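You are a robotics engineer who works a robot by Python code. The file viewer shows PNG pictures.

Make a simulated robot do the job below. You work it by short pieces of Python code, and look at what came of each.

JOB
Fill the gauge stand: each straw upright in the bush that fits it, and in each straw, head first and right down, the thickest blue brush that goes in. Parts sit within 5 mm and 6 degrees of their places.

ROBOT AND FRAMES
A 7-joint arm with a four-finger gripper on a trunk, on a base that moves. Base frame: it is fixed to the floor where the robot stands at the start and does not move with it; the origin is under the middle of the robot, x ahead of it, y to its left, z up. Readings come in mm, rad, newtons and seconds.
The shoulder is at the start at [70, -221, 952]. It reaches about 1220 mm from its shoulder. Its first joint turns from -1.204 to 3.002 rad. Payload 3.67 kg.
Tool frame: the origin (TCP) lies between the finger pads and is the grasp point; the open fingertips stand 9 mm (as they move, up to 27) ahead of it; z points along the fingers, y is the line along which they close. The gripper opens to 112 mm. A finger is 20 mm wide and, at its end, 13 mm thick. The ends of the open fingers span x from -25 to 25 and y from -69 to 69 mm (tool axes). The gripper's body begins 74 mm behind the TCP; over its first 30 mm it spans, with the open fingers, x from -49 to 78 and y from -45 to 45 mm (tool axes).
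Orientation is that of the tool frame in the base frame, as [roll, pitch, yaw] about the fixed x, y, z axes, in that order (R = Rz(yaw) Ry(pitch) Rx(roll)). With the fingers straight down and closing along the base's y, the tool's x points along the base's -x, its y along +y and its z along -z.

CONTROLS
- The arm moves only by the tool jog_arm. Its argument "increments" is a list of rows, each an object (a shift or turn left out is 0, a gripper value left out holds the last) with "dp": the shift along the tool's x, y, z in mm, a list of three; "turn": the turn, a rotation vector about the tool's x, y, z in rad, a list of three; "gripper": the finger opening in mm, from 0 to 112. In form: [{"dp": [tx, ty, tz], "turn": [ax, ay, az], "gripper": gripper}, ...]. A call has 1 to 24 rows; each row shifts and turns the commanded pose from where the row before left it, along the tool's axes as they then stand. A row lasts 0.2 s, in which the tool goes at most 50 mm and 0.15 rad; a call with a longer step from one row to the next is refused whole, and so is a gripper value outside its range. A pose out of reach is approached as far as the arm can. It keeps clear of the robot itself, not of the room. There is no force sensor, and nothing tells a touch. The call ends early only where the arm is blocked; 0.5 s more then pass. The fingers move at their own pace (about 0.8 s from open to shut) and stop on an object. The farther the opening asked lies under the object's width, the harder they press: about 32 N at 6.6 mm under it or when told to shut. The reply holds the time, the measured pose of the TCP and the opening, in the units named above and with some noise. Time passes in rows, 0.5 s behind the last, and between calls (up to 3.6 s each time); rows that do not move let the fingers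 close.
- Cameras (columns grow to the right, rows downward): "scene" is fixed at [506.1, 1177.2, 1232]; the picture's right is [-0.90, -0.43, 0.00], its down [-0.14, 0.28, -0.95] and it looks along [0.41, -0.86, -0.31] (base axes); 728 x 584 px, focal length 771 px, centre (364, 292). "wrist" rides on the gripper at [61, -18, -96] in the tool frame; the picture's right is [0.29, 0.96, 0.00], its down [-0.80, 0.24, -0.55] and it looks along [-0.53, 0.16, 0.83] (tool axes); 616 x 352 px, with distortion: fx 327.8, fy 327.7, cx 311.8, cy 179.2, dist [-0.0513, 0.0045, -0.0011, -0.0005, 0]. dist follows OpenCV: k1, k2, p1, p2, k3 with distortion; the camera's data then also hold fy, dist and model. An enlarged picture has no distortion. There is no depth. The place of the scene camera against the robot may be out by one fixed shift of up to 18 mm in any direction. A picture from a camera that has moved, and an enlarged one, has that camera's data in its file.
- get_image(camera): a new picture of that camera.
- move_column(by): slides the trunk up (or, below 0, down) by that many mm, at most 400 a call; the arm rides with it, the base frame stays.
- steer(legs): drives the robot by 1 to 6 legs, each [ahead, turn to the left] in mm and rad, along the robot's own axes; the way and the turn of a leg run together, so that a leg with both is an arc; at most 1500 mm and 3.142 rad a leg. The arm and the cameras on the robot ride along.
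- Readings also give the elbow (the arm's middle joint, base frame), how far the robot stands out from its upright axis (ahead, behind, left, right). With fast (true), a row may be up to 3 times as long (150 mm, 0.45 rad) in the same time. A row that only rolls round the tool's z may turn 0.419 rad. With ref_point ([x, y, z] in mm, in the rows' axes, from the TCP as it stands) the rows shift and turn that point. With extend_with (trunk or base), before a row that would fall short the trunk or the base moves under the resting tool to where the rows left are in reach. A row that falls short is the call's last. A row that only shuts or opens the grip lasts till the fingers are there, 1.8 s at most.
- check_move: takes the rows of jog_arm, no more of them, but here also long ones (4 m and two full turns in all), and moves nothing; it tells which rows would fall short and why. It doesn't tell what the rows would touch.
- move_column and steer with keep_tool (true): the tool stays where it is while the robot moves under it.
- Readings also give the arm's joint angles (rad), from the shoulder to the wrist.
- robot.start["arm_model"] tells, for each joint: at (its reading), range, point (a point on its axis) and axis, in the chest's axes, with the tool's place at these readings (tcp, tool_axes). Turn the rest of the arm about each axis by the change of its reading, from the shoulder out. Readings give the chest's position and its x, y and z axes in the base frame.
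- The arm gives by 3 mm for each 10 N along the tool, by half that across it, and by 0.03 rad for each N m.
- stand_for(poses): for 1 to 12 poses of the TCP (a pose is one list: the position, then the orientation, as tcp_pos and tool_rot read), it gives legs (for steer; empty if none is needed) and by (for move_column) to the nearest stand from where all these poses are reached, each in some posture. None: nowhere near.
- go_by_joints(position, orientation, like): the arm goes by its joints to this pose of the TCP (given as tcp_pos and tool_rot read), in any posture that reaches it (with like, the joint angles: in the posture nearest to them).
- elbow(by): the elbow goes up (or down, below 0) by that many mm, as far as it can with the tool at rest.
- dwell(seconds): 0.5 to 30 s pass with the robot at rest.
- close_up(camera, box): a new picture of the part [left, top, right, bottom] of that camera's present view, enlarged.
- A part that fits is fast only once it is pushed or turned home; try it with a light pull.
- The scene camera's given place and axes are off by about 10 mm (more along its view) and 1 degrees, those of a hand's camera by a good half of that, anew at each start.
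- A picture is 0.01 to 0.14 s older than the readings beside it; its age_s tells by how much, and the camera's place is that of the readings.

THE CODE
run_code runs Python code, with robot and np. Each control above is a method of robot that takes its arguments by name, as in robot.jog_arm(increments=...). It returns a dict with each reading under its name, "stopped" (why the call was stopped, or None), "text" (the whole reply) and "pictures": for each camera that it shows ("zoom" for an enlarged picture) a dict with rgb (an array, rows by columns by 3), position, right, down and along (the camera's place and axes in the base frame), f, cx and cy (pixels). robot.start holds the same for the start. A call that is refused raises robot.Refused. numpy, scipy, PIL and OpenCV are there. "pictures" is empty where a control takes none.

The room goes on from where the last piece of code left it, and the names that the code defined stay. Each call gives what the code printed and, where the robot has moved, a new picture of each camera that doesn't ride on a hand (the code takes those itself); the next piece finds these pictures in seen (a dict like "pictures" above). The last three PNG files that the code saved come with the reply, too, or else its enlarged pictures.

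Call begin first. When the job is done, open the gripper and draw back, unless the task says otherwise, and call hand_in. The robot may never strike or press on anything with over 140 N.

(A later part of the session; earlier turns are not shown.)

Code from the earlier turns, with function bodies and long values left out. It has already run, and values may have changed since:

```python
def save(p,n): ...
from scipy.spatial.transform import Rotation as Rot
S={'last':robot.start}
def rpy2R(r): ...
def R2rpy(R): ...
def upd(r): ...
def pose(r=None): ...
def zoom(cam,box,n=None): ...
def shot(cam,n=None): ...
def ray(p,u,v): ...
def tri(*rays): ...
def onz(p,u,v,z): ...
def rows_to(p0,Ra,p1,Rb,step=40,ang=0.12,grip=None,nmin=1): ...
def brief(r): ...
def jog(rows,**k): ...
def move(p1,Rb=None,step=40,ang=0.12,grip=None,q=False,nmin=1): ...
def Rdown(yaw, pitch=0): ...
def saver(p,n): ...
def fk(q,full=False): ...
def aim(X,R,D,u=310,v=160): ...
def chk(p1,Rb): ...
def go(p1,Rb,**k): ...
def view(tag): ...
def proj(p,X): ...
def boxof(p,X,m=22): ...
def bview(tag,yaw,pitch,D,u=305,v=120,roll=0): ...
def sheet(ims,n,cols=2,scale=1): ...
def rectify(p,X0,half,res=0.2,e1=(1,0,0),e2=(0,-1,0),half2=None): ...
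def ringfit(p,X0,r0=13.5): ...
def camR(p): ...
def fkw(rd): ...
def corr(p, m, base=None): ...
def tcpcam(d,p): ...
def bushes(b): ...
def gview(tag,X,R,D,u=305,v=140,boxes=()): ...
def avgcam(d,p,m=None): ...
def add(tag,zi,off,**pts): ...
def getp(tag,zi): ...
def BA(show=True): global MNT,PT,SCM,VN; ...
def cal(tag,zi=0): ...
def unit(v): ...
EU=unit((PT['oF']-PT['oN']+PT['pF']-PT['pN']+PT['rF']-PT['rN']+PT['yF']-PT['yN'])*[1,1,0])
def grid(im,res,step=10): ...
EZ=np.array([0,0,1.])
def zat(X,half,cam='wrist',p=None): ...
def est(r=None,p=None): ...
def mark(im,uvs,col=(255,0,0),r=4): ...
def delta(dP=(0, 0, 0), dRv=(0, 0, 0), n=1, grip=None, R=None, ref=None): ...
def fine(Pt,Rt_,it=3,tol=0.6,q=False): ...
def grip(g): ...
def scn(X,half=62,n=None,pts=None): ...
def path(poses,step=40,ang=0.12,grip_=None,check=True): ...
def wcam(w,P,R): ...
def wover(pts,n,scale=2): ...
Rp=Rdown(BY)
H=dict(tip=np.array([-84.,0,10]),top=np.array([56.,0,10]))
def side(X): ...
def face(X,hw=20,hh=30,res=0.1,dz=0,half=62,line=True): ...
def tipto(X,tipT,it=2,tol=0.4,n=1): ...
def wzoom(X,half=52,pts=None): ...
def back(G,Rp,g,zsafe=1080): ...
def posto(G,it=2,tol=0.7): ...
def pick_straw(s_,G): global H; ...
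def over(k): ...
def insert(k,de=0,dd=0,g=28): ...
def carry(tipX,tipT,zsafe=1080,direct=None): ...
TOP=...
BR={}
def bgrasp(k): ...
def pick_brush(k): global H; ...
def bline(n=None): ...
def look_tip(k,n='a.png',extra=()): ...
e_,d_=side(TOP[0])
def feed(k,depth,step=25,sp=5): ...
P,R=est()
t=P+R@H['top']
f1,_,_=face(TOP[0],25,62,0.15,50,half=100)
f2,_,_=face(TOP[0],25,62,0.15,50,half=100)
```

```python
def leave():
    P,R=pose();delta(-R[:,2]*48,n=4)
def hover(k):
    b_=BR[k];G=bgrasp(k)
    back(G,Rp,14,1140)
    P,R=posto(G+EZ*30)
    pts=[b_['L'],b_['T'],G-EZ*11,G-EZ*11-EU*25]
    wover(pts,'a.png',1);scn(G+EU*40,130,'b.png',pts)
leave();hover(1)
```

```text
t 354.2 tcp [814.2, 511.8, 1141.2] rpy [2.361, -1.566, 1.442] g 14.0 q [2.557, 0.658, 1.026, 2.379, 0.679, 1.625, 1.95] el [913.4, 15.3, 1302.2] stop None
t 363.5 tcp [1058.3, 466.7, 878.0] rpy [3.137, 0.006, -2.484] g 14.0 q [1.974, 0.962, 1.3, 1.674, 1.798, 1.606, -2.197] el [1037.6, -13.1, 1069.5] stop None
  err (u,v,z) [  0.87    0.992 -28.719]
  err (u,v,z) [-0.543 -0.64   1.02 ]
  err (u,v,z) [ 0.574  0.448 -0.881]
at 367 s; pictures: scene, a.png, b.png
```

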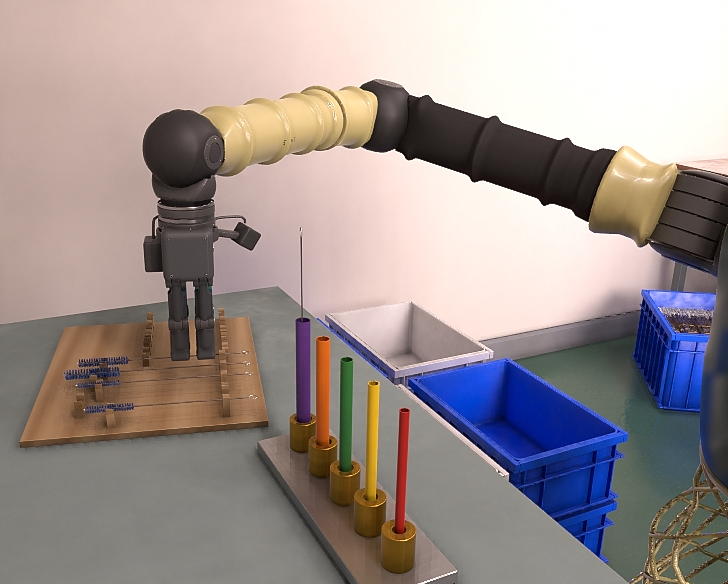

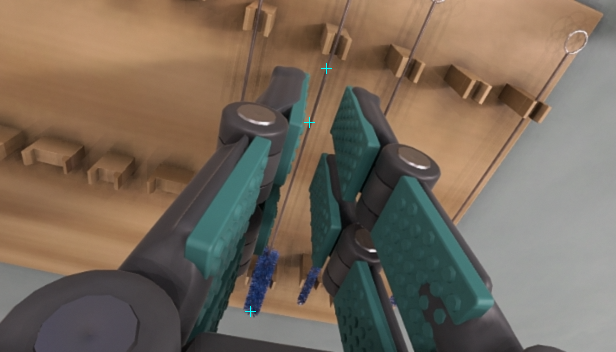

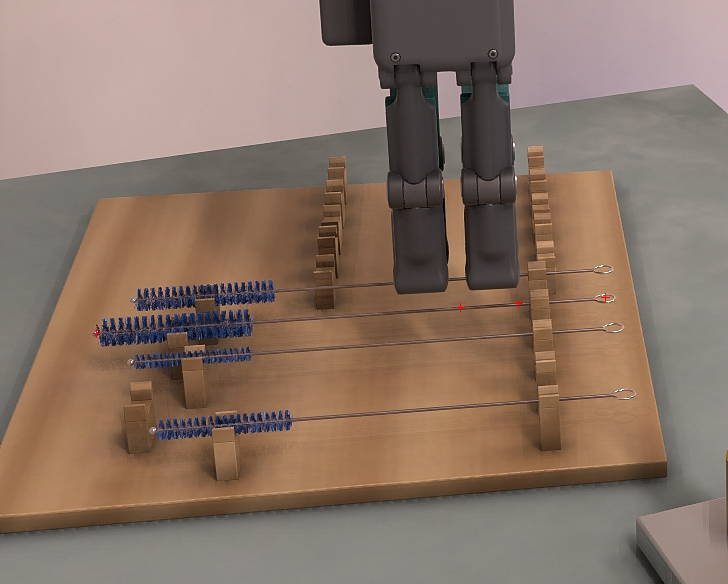

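```python
def over_b(k):
    r=carry(TOP[k]+EZ*45,H['tip'],1230)
    if not r: return
    P,R=tipto(TOP[k]+EZ*15,H['tip'],it=1);tp=P+R@H['tip'];t=P+R@H['top']
    f,raw,q=face(TOP[k],15,28,0.08,15)
    f2,_,_=face(TOP[k]+EZ*(t-TOP[k])[2],15,28,0.08,-15)
    e_,d_=side(TOP[k]);print('pred tip e,d,z',(tp-TOP[k])@e_,(tp-TOP[k])@d_,(tp-TOP[k])[2],'top e',(t-TOP[k])@e_)
    sheet([f,f2]+bline(),'a.png',4)
pick_brush(1)
if 0.4<S['last']['grip_width']<2: over_b(1)
```

```text
err (u,v,z) [ 0.774 -0.513  0.321]
  err (u,v,z) [-1.004 -0.421 -0.163]
grip 0 -> 0.5
{'tip': array([-150.019,    0.11 ,   12.256]), 'top': array([63.846, -1.034, 10.919])}
t 373.0 tcp [1060.5, 470.3, 928.4] rpy [3.138, 0.006, -2.489] g 0.5 q [2.033, 0.941, 1.311, 1.63, 1.841, 1.665, -2.211] el [1027.3, -10.4, 1093.5] stop None
t 383.2 tcp [808.0, 570.1, 1129.5] rpy [-0.082, -1.569, -2.392] g 0.5 q [2.587, 0.497, 0.92, 2.279, 0.691, 1.546, 2.075] el [864.5, 68.3, 1340.2] stop None
  tip err [  2.481  -0.395 -30.677] lean mrad [-1.  -0.8]
  tip err [-1.338  0.856 -0.174] lean mrad [-0.6 -1.6]
pred tip e,d,z -0.7635753130602586 1.3928896323984123 15.174231774649797 top e 0.8388710873656863
at 385 s; pictures: scene, b.png, a.png
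```

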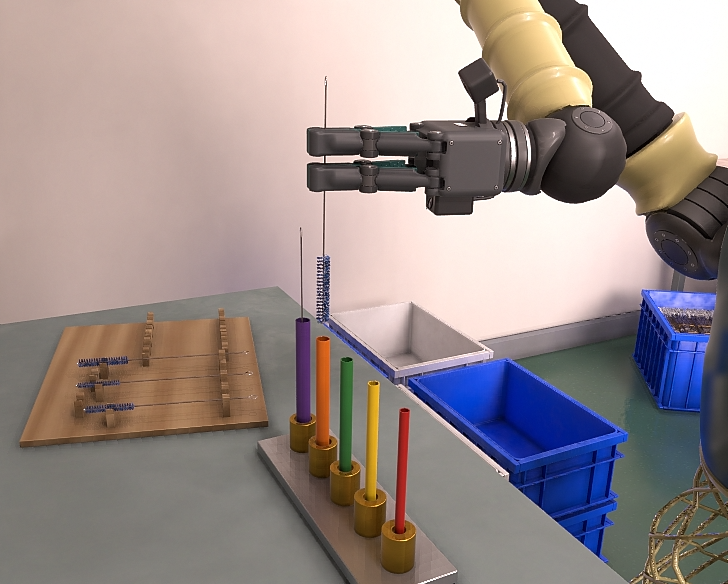

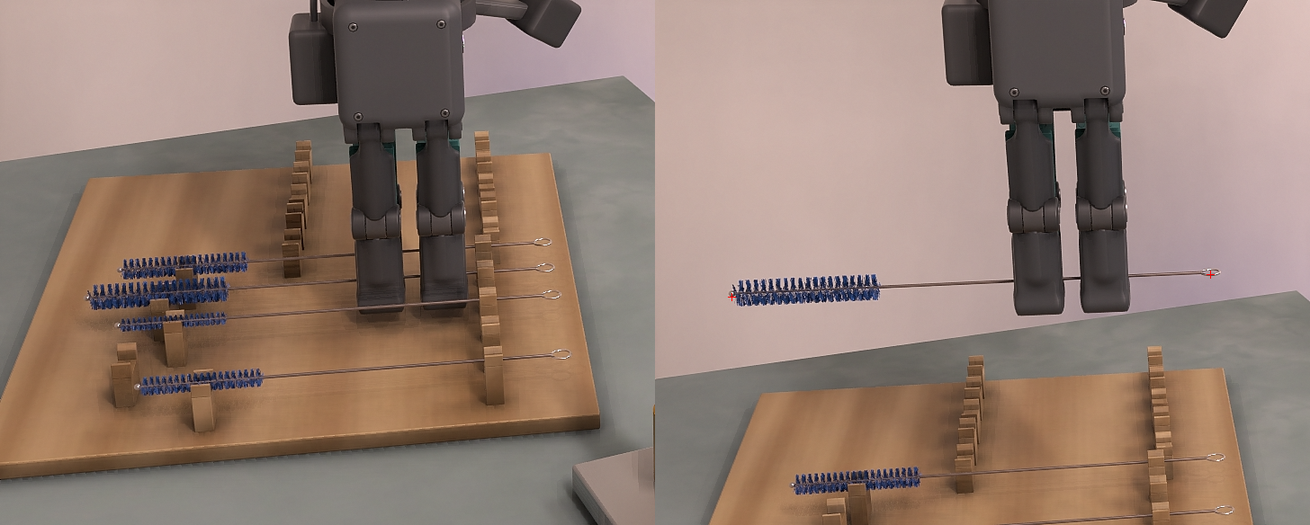

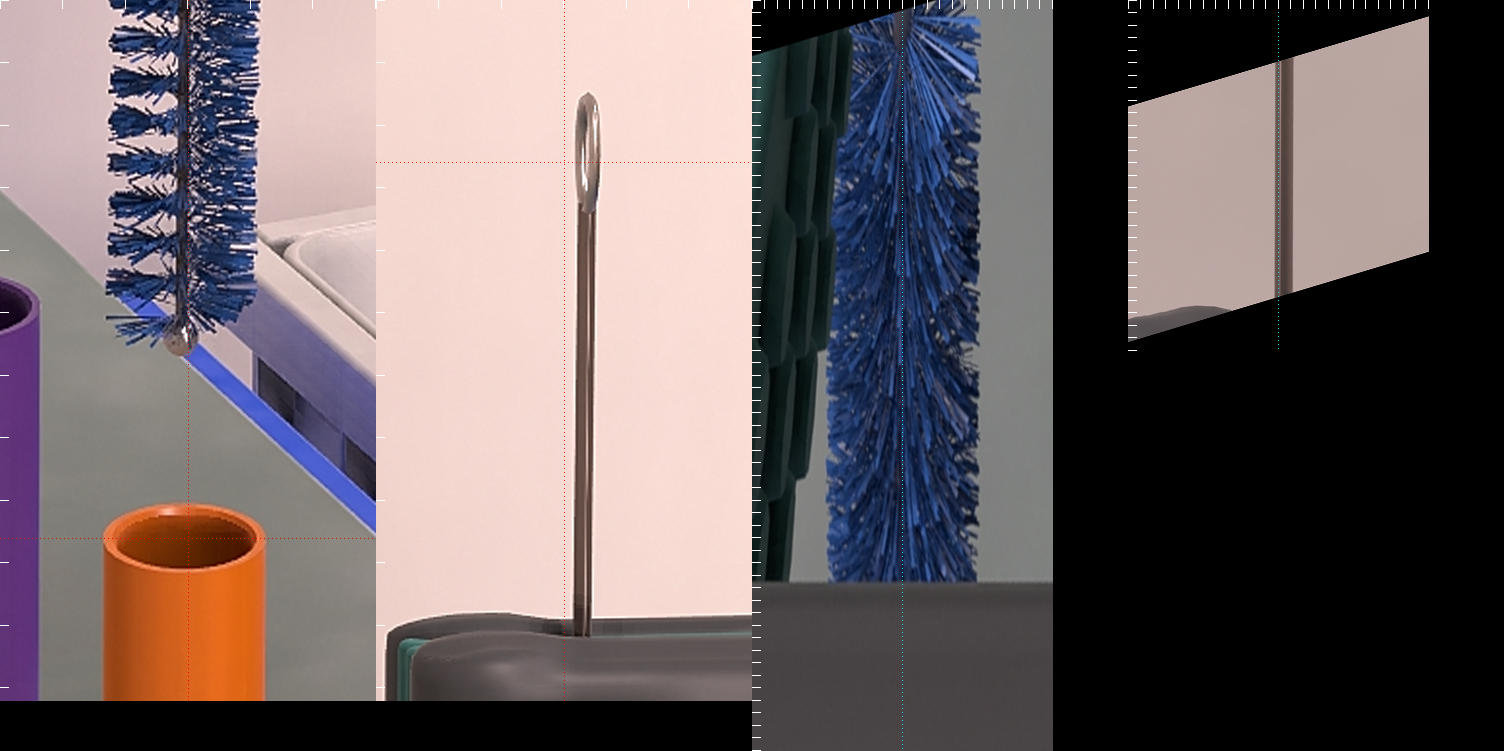

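```python
for k_,(de,dd) in {1:(-0.25,0.1),3:(0.2,-0.1),4:(0.7,-0.3)}.items():
    e_,d_=side(TOP[k_]);TOP[k_]+=e_*de+d_*dd
H['tip']+=[0.6,0.1,-0.2];H['top']+=[0.6,0.1,-1.05]
def plumb(k,h):
    P,R=est();tp=P+R@H['tip'];ax=R@unit(H['top']-H['tip']);w_=np.cross(ax,EZ)
    if np.linalg.norm(w_)<0.004: w_*=0
    Rn=Rot.from_rotvec(w_).as_matrix()@R;delta(TOP[k]+EZ*h-Rn@H['tip']-P,w_,n=2,R=R)
def approach(k):
    plumb(k,11)
    for h in (7.5,5.5,3.5):
        upd(robot.dwell(seconds=0.5));P,R=est();e=TOP[k]+EZ*h-(P+R@H['tip']);print('  err',e);delta(e*[0.7,0.7,1],R=R,n=2)
    look_tip(k)
approach(1)
```

```text
err [ 0.234 -0.259 -3.112]
  err [-0.527 -1.938 -1.844]
  err [ 0.248 -0.621 -2.915]
pred tip e,d,z [0.342 0.269 2.894] lean [-0.643 -3.584]
at 390 s; pictures: scene, a.png
```

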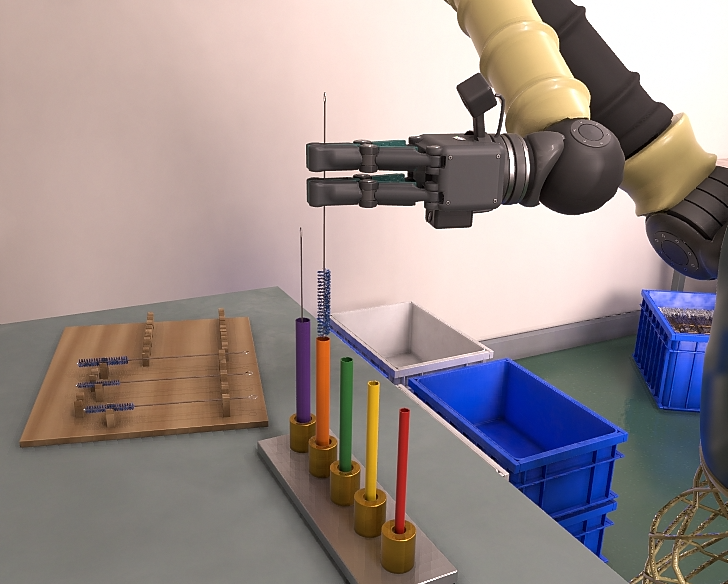

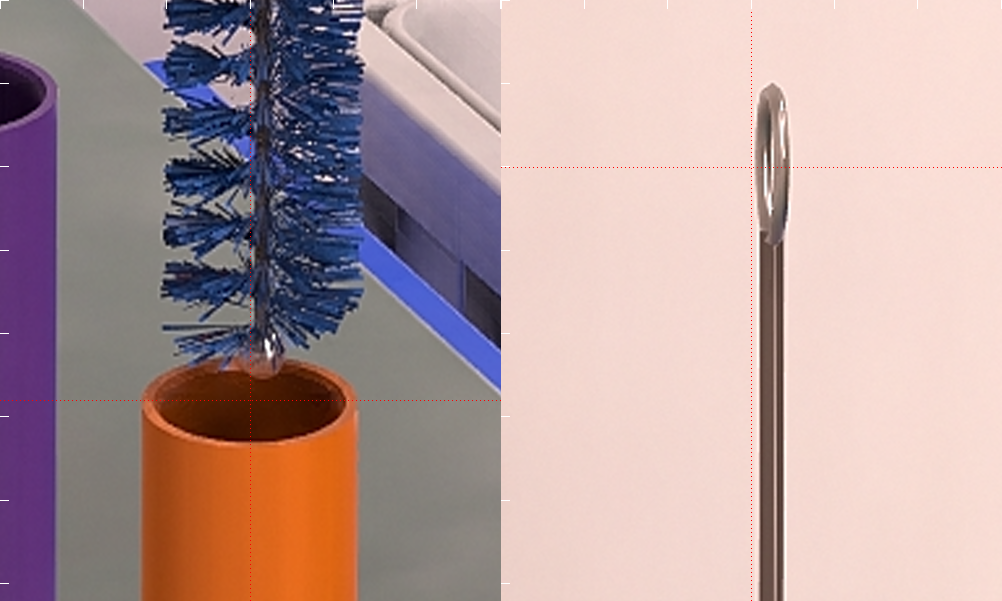

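```python
H['tip']+=[0,0,-0.3];H['top']+=[0,0,-0.3]
e_,d_=side(TOP[1])
delta(-d_*0.2-e_*0.7+[0,0,-10],n=6)
look_tip(1);
```

```text
pred tip e,d,z [ 0.075 -0.009 -6.689] lean [-1.05  -3.935]
at 392 s; pictures: scene, a.png
```

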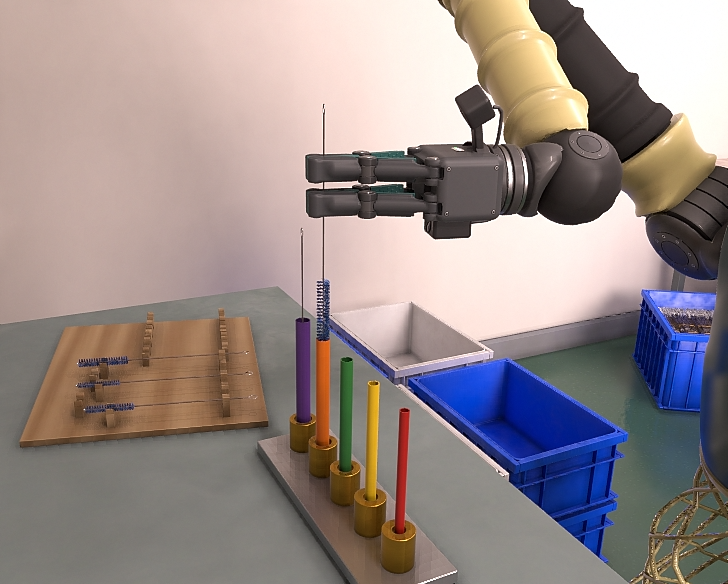

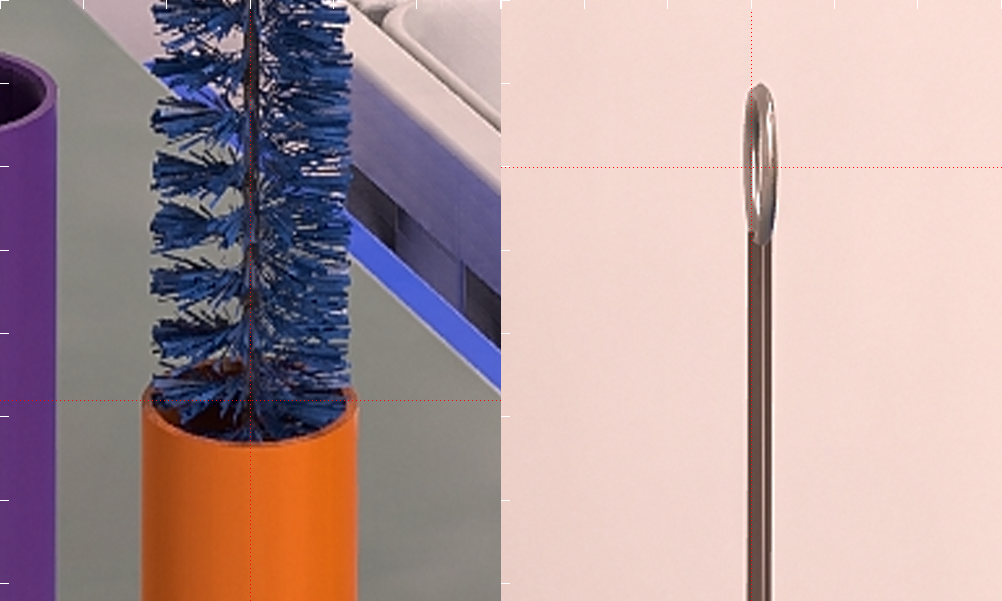

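```python
def finish(k):
    feed(k,-H['tip'][0]-25-8)
    P,R=est();t=P+R@H['top'];print('loop above mouth',t-TOP[k],'right down would be',BR[k]['len']-139.6)
    f1,_,_=face(TOP[k],25,62,0.15,50,half=100)
    grip(14);upd(robot.dwell(seconds=1.5))
    f2,_,_=face(TOP[k],25,62,0.15,50,half=100)
    sheet([f1,f2],'a.png')
finish(1)
```

```text
tip [ -1.072  -2.95  -30.848] lean [4.26 6.88] g 0.5
tip [ -1.256  -0.537 -56.3  ] lean [4.697 7.334] g 0.5
tip [  1.36   -1.099 -81.513] lean [4.365 7.086] g 0.5
tip [  -0.363    0.063 -108.317] lean [4.333 6.67 ] g 0.5
tip [   0.008   -0.475 -115.35 ] lean [3.489 7.48 ] g 0.5
loop above mouth [ 0.755  1.125 98.519] right down would be 74.27161087780453
grip 14 -> 14.0
at 403 s; pictures: scene, a.png
```

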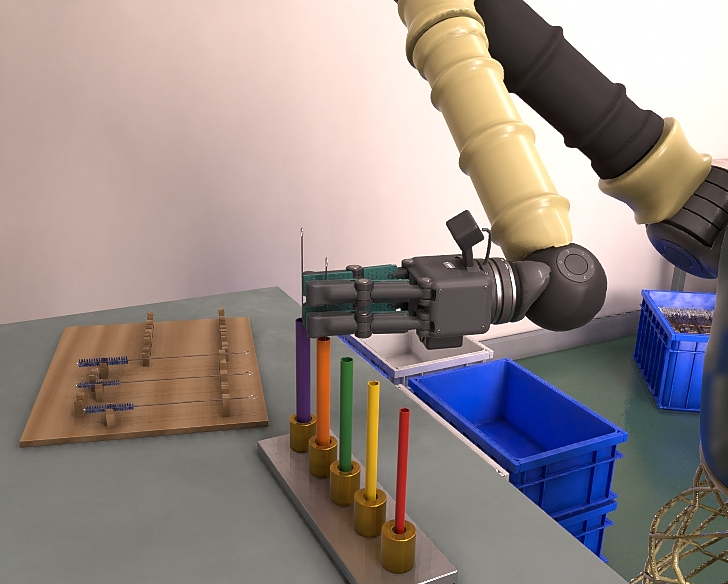

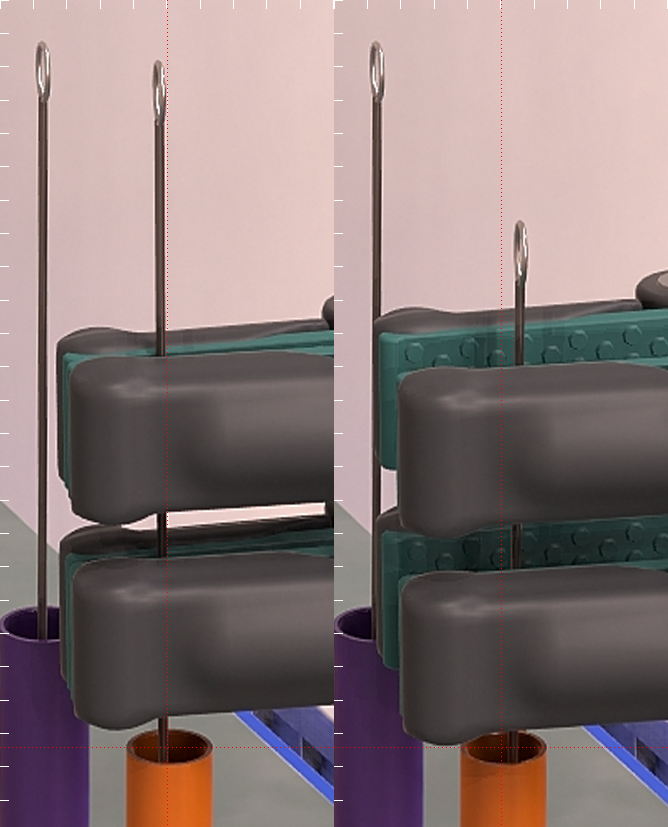

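```python
leave();hover(2)
```

```text
t 405.4 tcp [771.5, 540.8, 1140.0] rpy [-2.645, -1.568, 0.161] g 14.0 q [2.613, 0.499, 0.993, 2.339, 0.771, 1.621, 2.07] el [858.1, 60.0, 1349.7] stop None
t 414.6 tcp [1082.5, 445.0, 879.3] rpy [3.137, 0.008, -2.477] g 14.0 q [2.021, 0.998, 1.239, 1.663, 1.81, 1.595, -2.262] el [1032.2, -33.1, 1077.8] stop None
  err (u,v,z) [ -4.3     2.873 -30.361]
  err (u,v,z) [-0.841  1.003 -0.289]
  err (u,v,z) [ 0.931 -1.897  1.012]
at 418 s; pictures: scene, a.png, b.png
```

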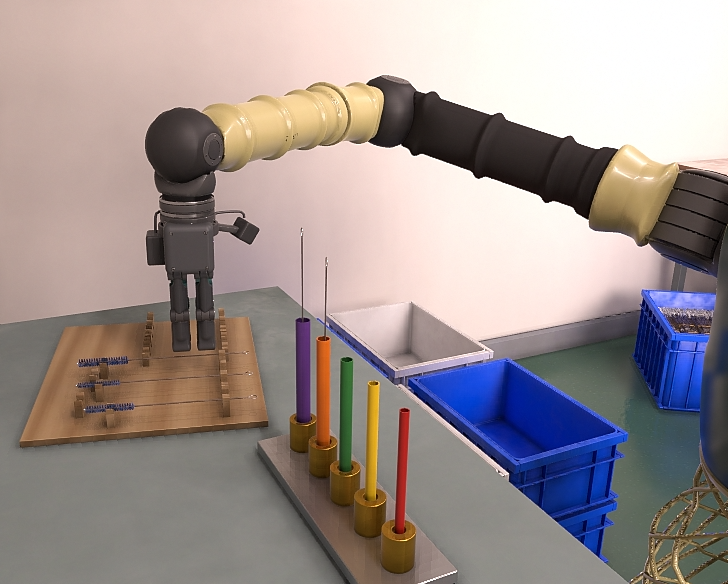

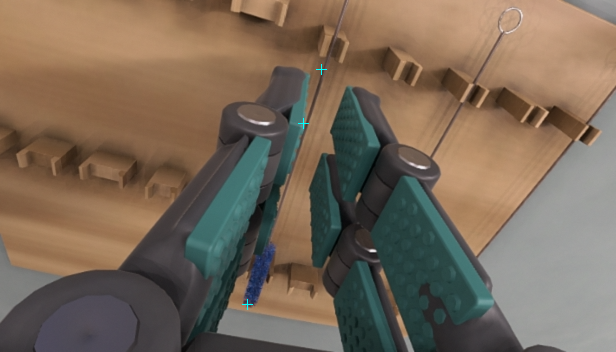

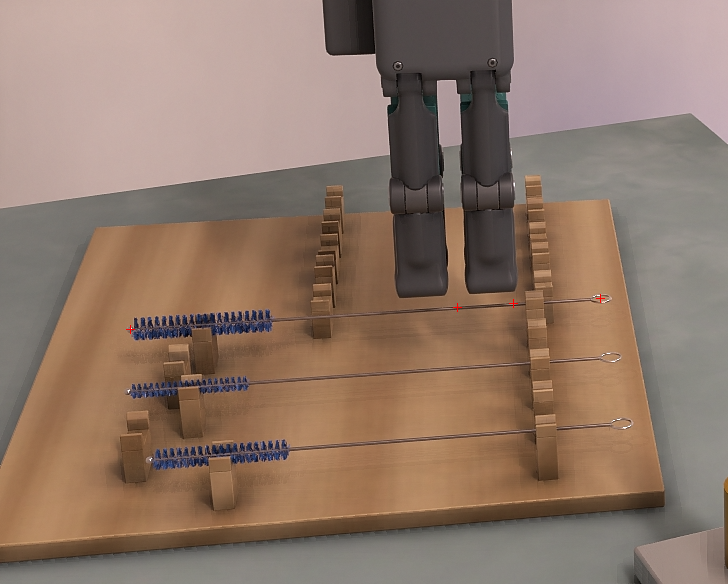

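```python
pick_brush(2)
if 0.1<S['last']['grip_width']<2: over_b(2)
```

```text
err (u,v,z) [ 0.44  -0.064  0.029]
grip 0 -> 0.7
{'tip': array([-140.216,   -0.77 ,   12.369]), 'top': array([63.643, -0.118, 10.529])}
t 423.1 tcp [1077.8, 443.4, 930.1] rpy [3.136, 0.008, -2.478] g 0.7 q [2.08, 0.983, 1.255, 1.639, 1.85, 1.658, -2.262] el [1029.4, -32.3, 1093.6] stop None
t 433.2 tcp [769.5, 601.7, 1118.2] rpy [1.426, -1.562, 2.375] g 0.7 q [2.56, 0.379, 0.946, 2.232, 0.745, 1.585, 2.124] el [832.3, 123.5, 1351.5] stop None
  tip err [ -0.237  -1.07  -29.305] lean mrad [-4.9  5.8]
  tip err [ 1.409 -1.444  1.778] lean mrad [-4.9  6.7]
pred tip e,d,z 0.6087917359708838 -1.92298849179525 13.222268792511613 top e 2.694837438119178
at 435 s; pictures: scene, b.png, a.png
```

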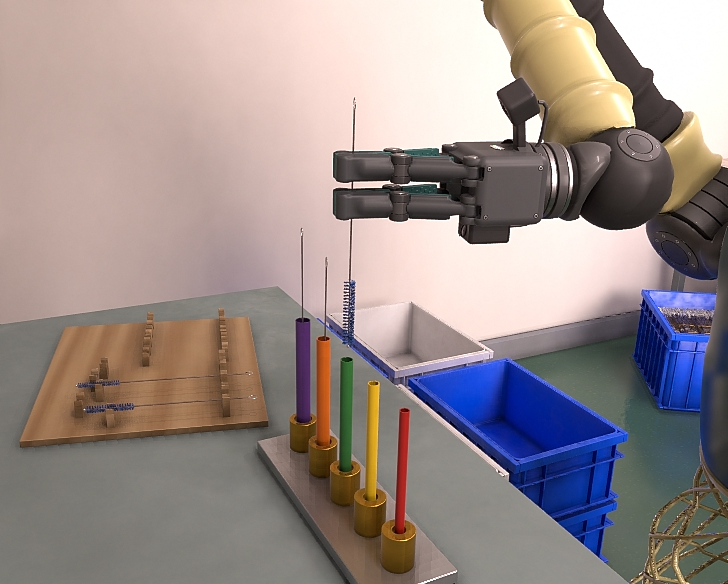

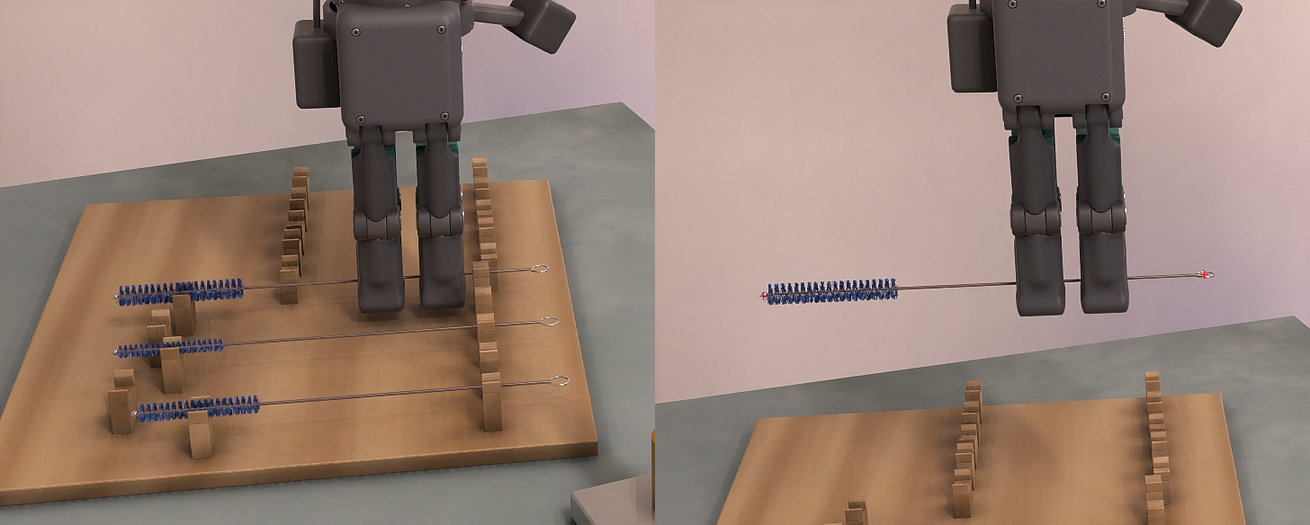

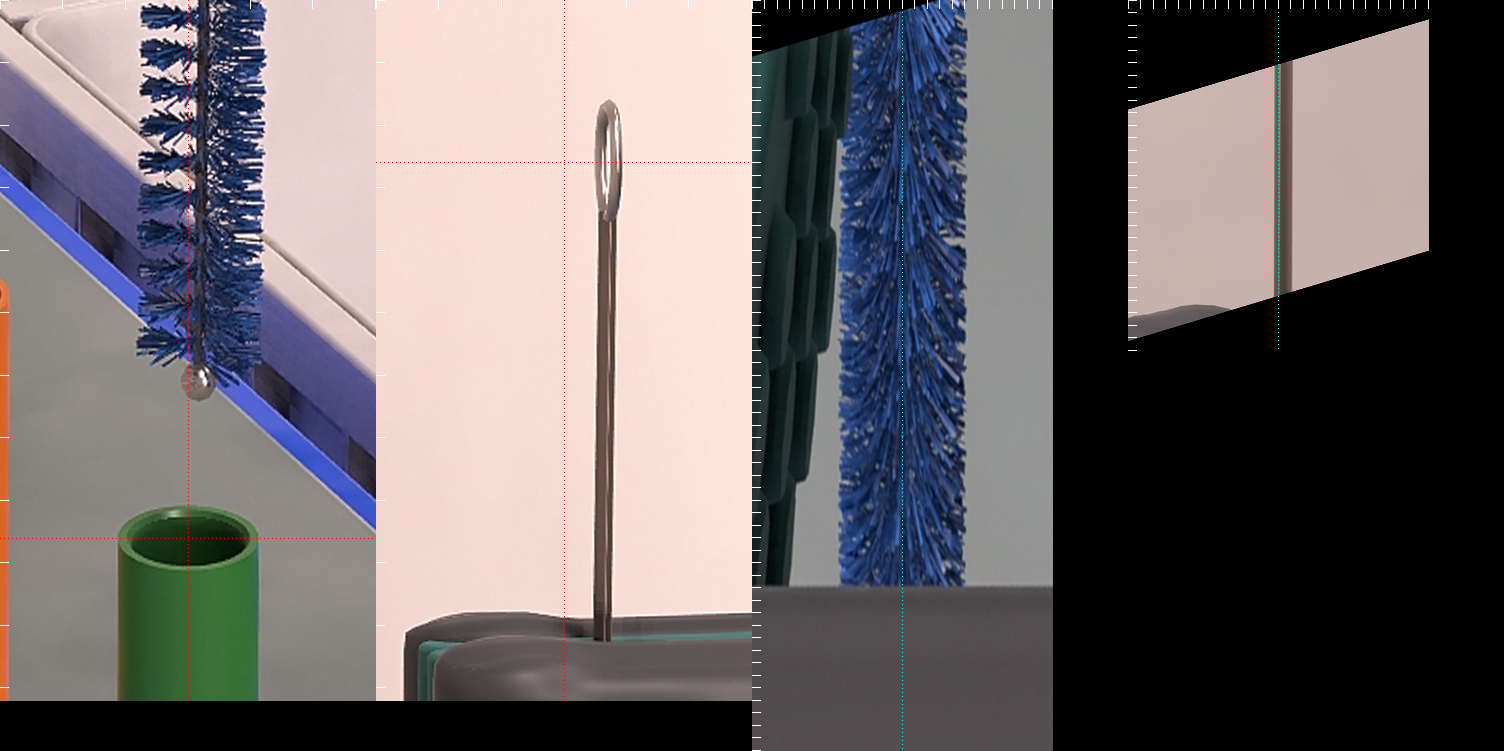

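```python
H['tip']+=[0.0,0.1,-0.25];H['top']+=[0.0,0.1,-0.8]
def approach(k):
    plumb(k,50)
    for h in (28,16,10,6.5,3.5):
        upd(robot.dwell(seconds=0.5));P,R=est();e=TOP[k]+EZ*h-(P+R@H['tip']);print('  err',e,(R@unit(H['top']-H['tip']))[:2]*1000);delta(e*[0.7,0.7,1],R=R,n=int(abs(e[2])/5)+1)
    look_tip(k)
approach(2)
```

```text
err [  0.409   0.389 -22.229] [ 6.052 -0.885]
  err [ -0.119   1.673 -13.276] [ 4.864 -0.307]
  err [-0.74  -0.756 -5.168] [ 4.847 -0.791]
  err [ 0.788  1.168 -3.397] [ 5.929 -1.478]
  err [ 0.795  0.691 -2.456] [ 5.231 -1.397]
pred tip e,d,z [-1.154 -0.552  4.005] lean [ 4.888 -1.892]
at 443 s; pictures: scene, a.png
```

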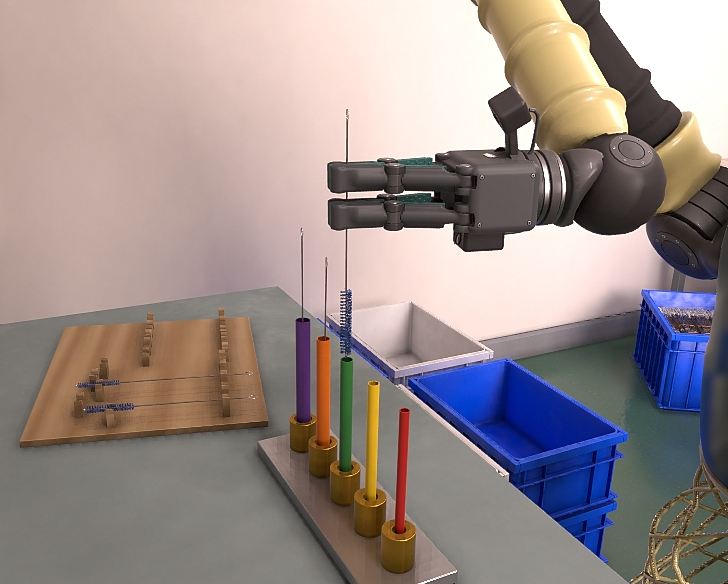

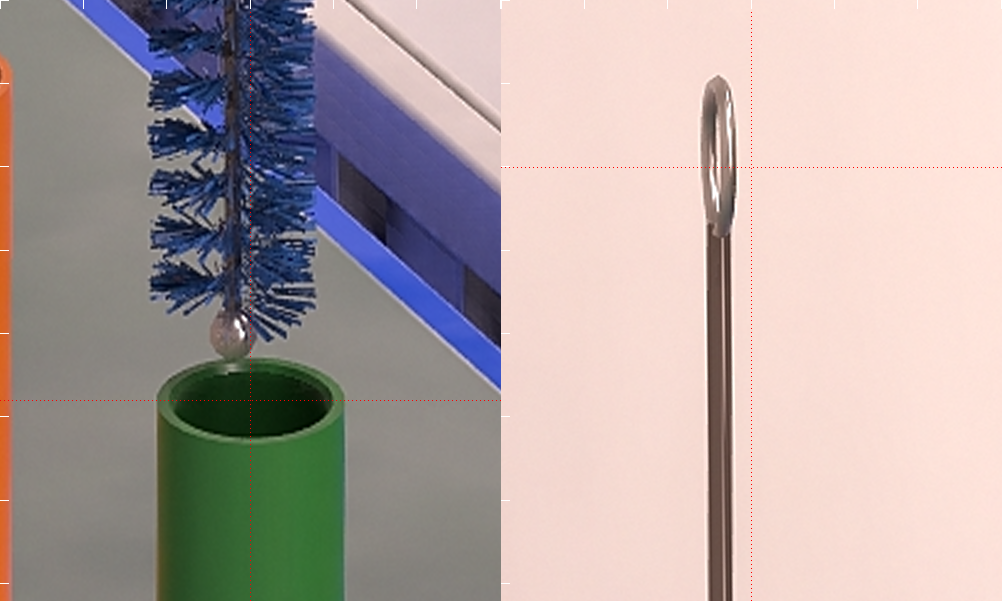

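```python
e_,d_=side(TOP[2])
delta(d_*0.4+e_*0.8+[0,0,-3.5],n=3)
look_tip(2);
```

```text
pred tip e,d,z [-1.129  0.717  0.491] lean [ 5.079 -0.82 ]
at 444 s; pictures: scene, a.png
```

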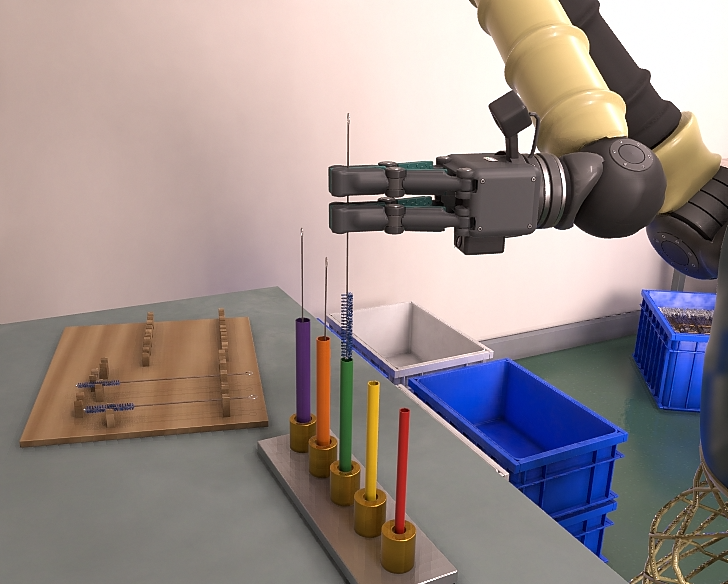

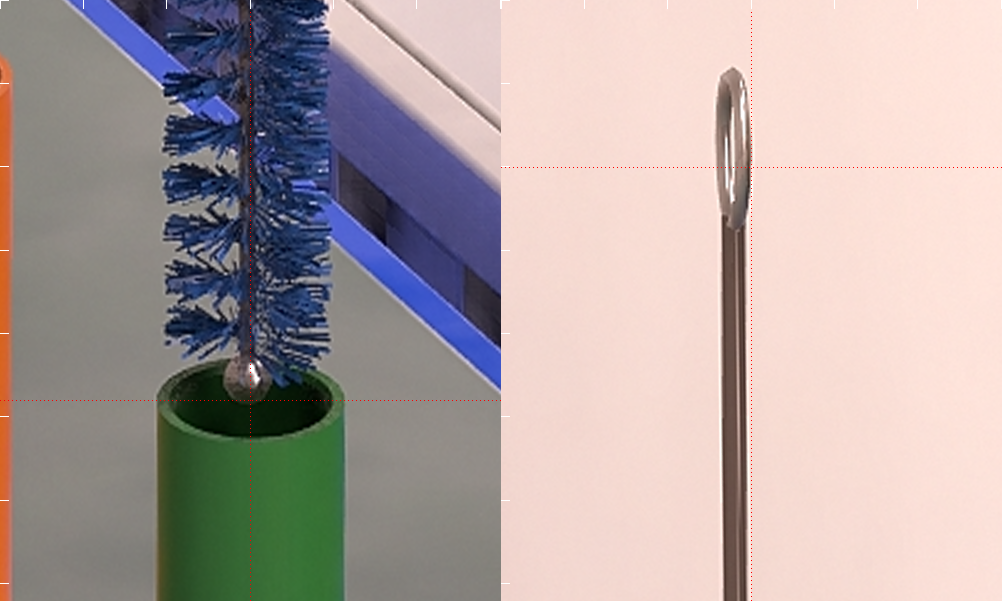

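```python
delta(-d_*0.2+e_*0.15+[0,0,-9],n=5)
look_tip(2);
```

```text
pred tip e,d,z [-0.893  0.239 -9.125] lean [ 5.863 -1.443]
at 446 s; pictures: scene, a.png
```

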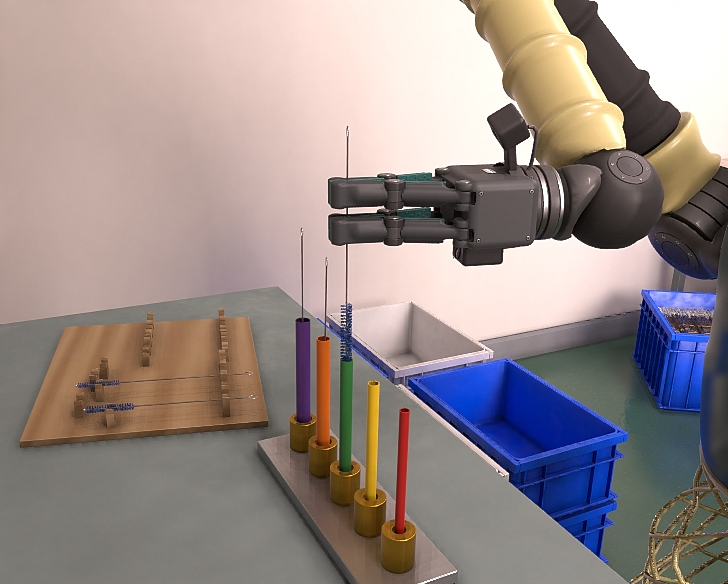

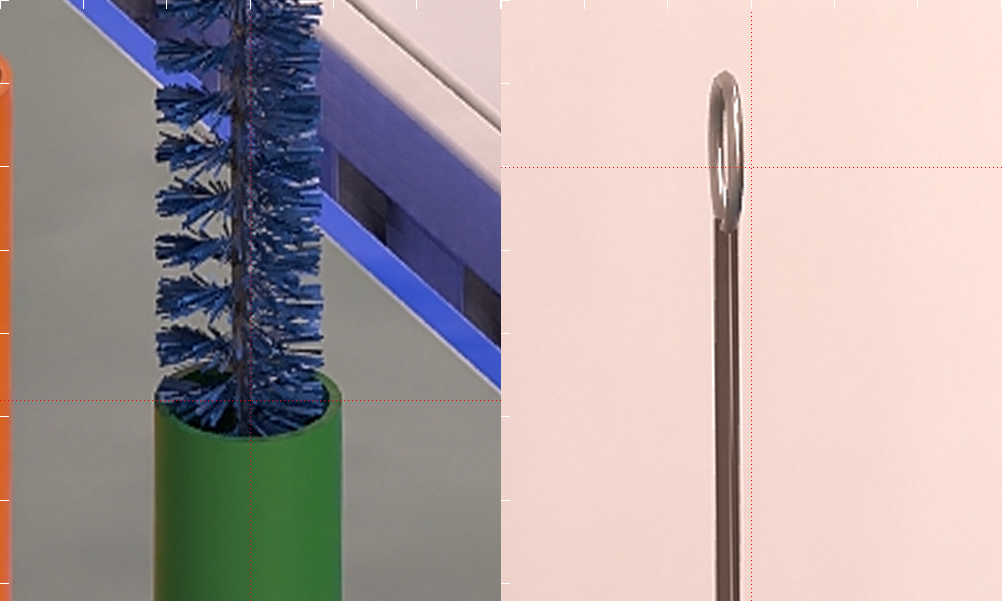

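```python
def feed(k,depth,step=15,sp=5):
    while True:
        P,R=est();tp=P+R@H['tip'];rem=depth+(tp-TOP[k])[2]
        if rem<1.5: break
        ax=R@unit(H['top']-H['tip']);pm=tp+ax*0.5*((TOP[k]-tp)[2]/ax[2])
        c_=(TOP[k]-pm)*[0.5,0.5,0];dz=min(step,rem)
        r=delta(c_-EZ*dz,n=int(np.ceil(dz/sp)),R=R);upd(robot.dwell(seconds=0.5))
        P2,R2=est();tp=P2+R2@H['tip'];print('tip',tp-TOP[k],'lean',(R2@unit(H['top']-H['tip']))[:2]*1000,'g',S['last']['grip_width'])
        if r['stopped'] or (P-P2)[2]<dz-3.5 or np.abs((R2@unit(H['top']-H['tip']))[:2]).max()>0.02: print('resists');return False
    return True
def finish(k):
    if not feed(k,-H['tip'][0]-25-7): look_tip(k);return
    P,R=est();t=P+R@H['top'];print('loop above mouth',t-TOP[k],'right down would be',BR[k]['len']-139.6)
    f1,_,_=face(TOP[k],25,62,0.15,50,half=110)
    grip(20);upd(robot.dwell(seconds=1.5))
    leave()
    f2,_,_=face(TOP[k],25,62,0.15,50,half=110)
    sheet([f1,f2],'a.png')
finish(2)
```

```text
tip [  0.83    0.361 -22.825] lean [ 4.836 -1.093] g 0.7
tip [ -0.76   -0.323 -38.576] lean [ 4.985 -1.131] g 0.7
tip [ -0.638   0.039 -53.218] lean [ 5.502 -1.506] g 0.7
tip [ -0.022  -0.264 -68.893] lean [ 4.58 -1.22] g 0.7
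tip [  0.542  -0.069 -82.445] lean [ 5.209 -1.51 ] g 0.7
tip [ -1.136  -0.106 -98.679] lean [ 5.053 -0.418] g 0.7
tip [   0.214    0.27  -108.   ] lean [ 5.353 -0.536] g 0.7
loop above mouth [ 1.305  0.16  95.87 ] right down would be 64.26849078557376
grip 20 -> 19.8
at 460 s; pictures: scene, a.png
```

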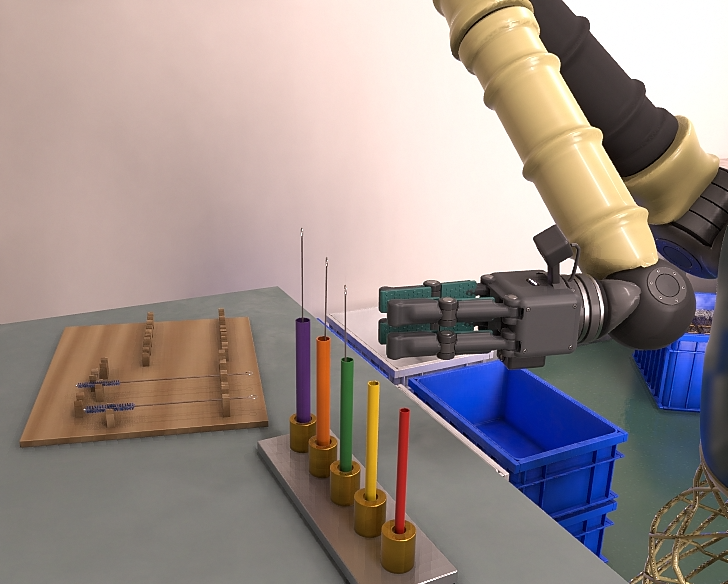

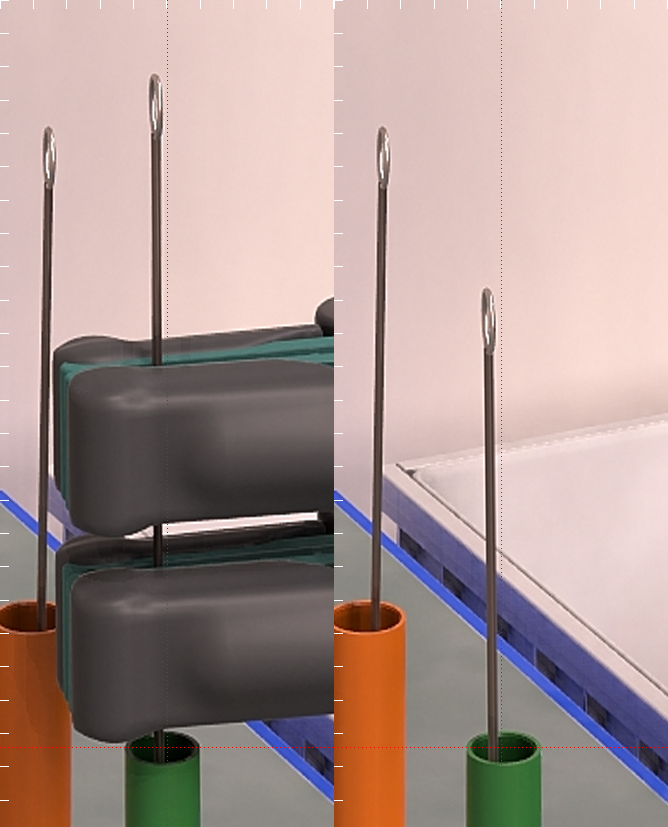

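```python
hover(3)
```

```text
t 461.6 tcp [732.9, 570.9, 1142.2] rpy [0.452, -1.567, -2.94] g 19.8 q [2.594, 0.391, 1.031, 2.286, 0.822, 1.653, 2.105] el [826.6, 109.0, 1363.7] stop None
t 471.0 tcp [1002.7, 543.1, 878.2] rpy [3.142, 0.001, -2.475] g 14.1 q [1.957, 0.812, 1.307, 1.625, 1.833, 1.58, -2.11] el [1027.8, 62.1, 1090.5] stop None
  err (u,v,z) [ -1.813  -0.106 -29.709]
  err (u,v,z) [-0.254 -0.838  1.306]
  err (u,v,z) [-0.721  0.344  0.312]
at 474 s; pictures: scene, a.png, b.png
```

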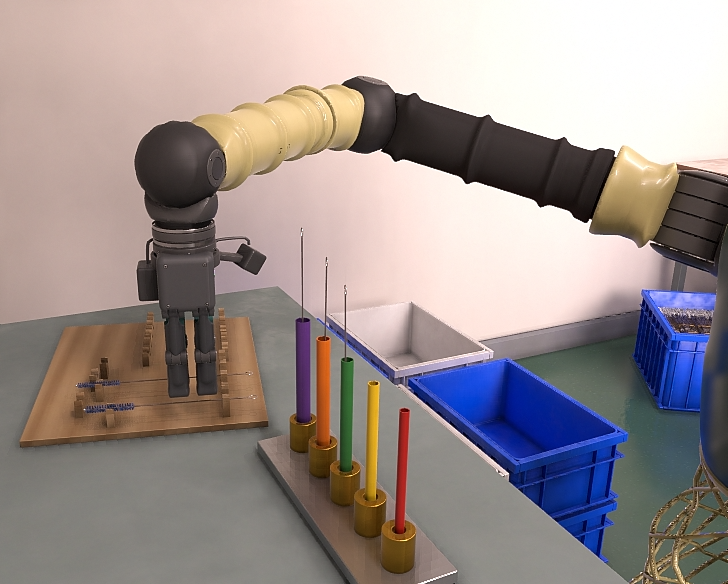

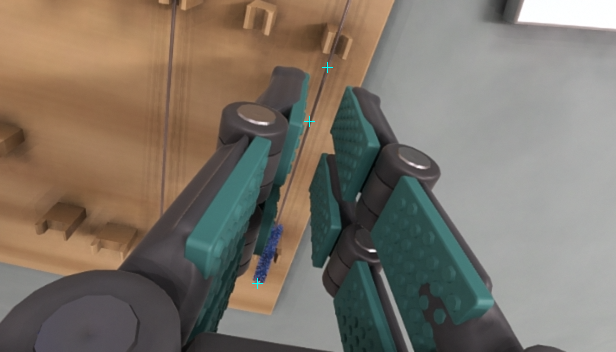

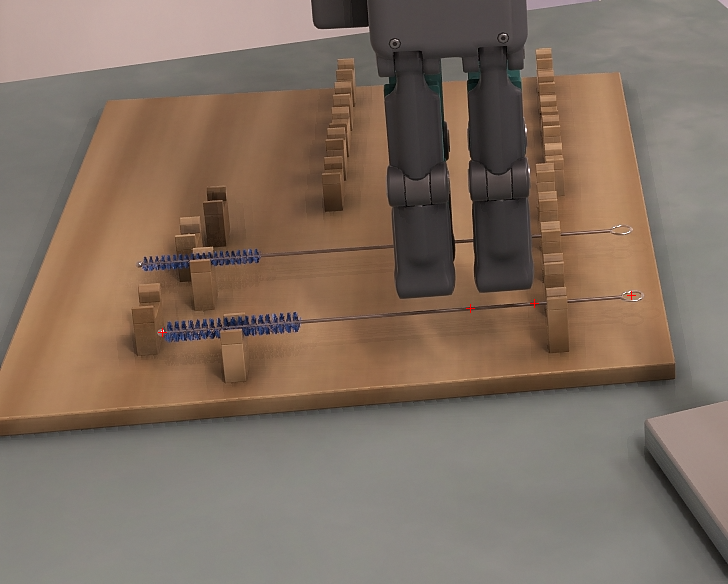

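```python
pick_brush(3)
if 0.1<S['last']['grip_width']<2: over_b(3)
```

```text
err (u,v,z) [-0.748 -0.044 -0.578]
grip 0 -> 0.6
{'tip': array([-115.897,   -1.075,   11.204]), 'top': array([64.747, -0.25 , 11.351])}
t 479.5 tcp [998.9, 543.1, 928.7] rpy [3.141, -0.002, -2.478] g 0.6 q [2.002, 0.798, 1.332, 1.597, 1.871, 1.639, -2.115] el [1021.0, 65.8, 1107.0] stop None
t 489.9 tcp [731.3, 631.4, 1093.2] rpy [1.745, -1.569, 2.054] g 0.6 q [2.555, 0.241, 0.929, 2.192, 0.799, 1.593, 2.224] el [788.1, 174.9, 1368.2] stop None
  tip err [ -0.261  -0.078 -28.359] lean mrad [-0.9  3.4]
  tip err [-0.186  0.046 -0.98 ] lean mrad [-1.   3.2]
pred tip e,d,z -0.14983605754760204 0.1190883914624637 15.980027495235618 top e -0.3669666564569192
at 492 s; pictures: scene, b.png, a.png
```

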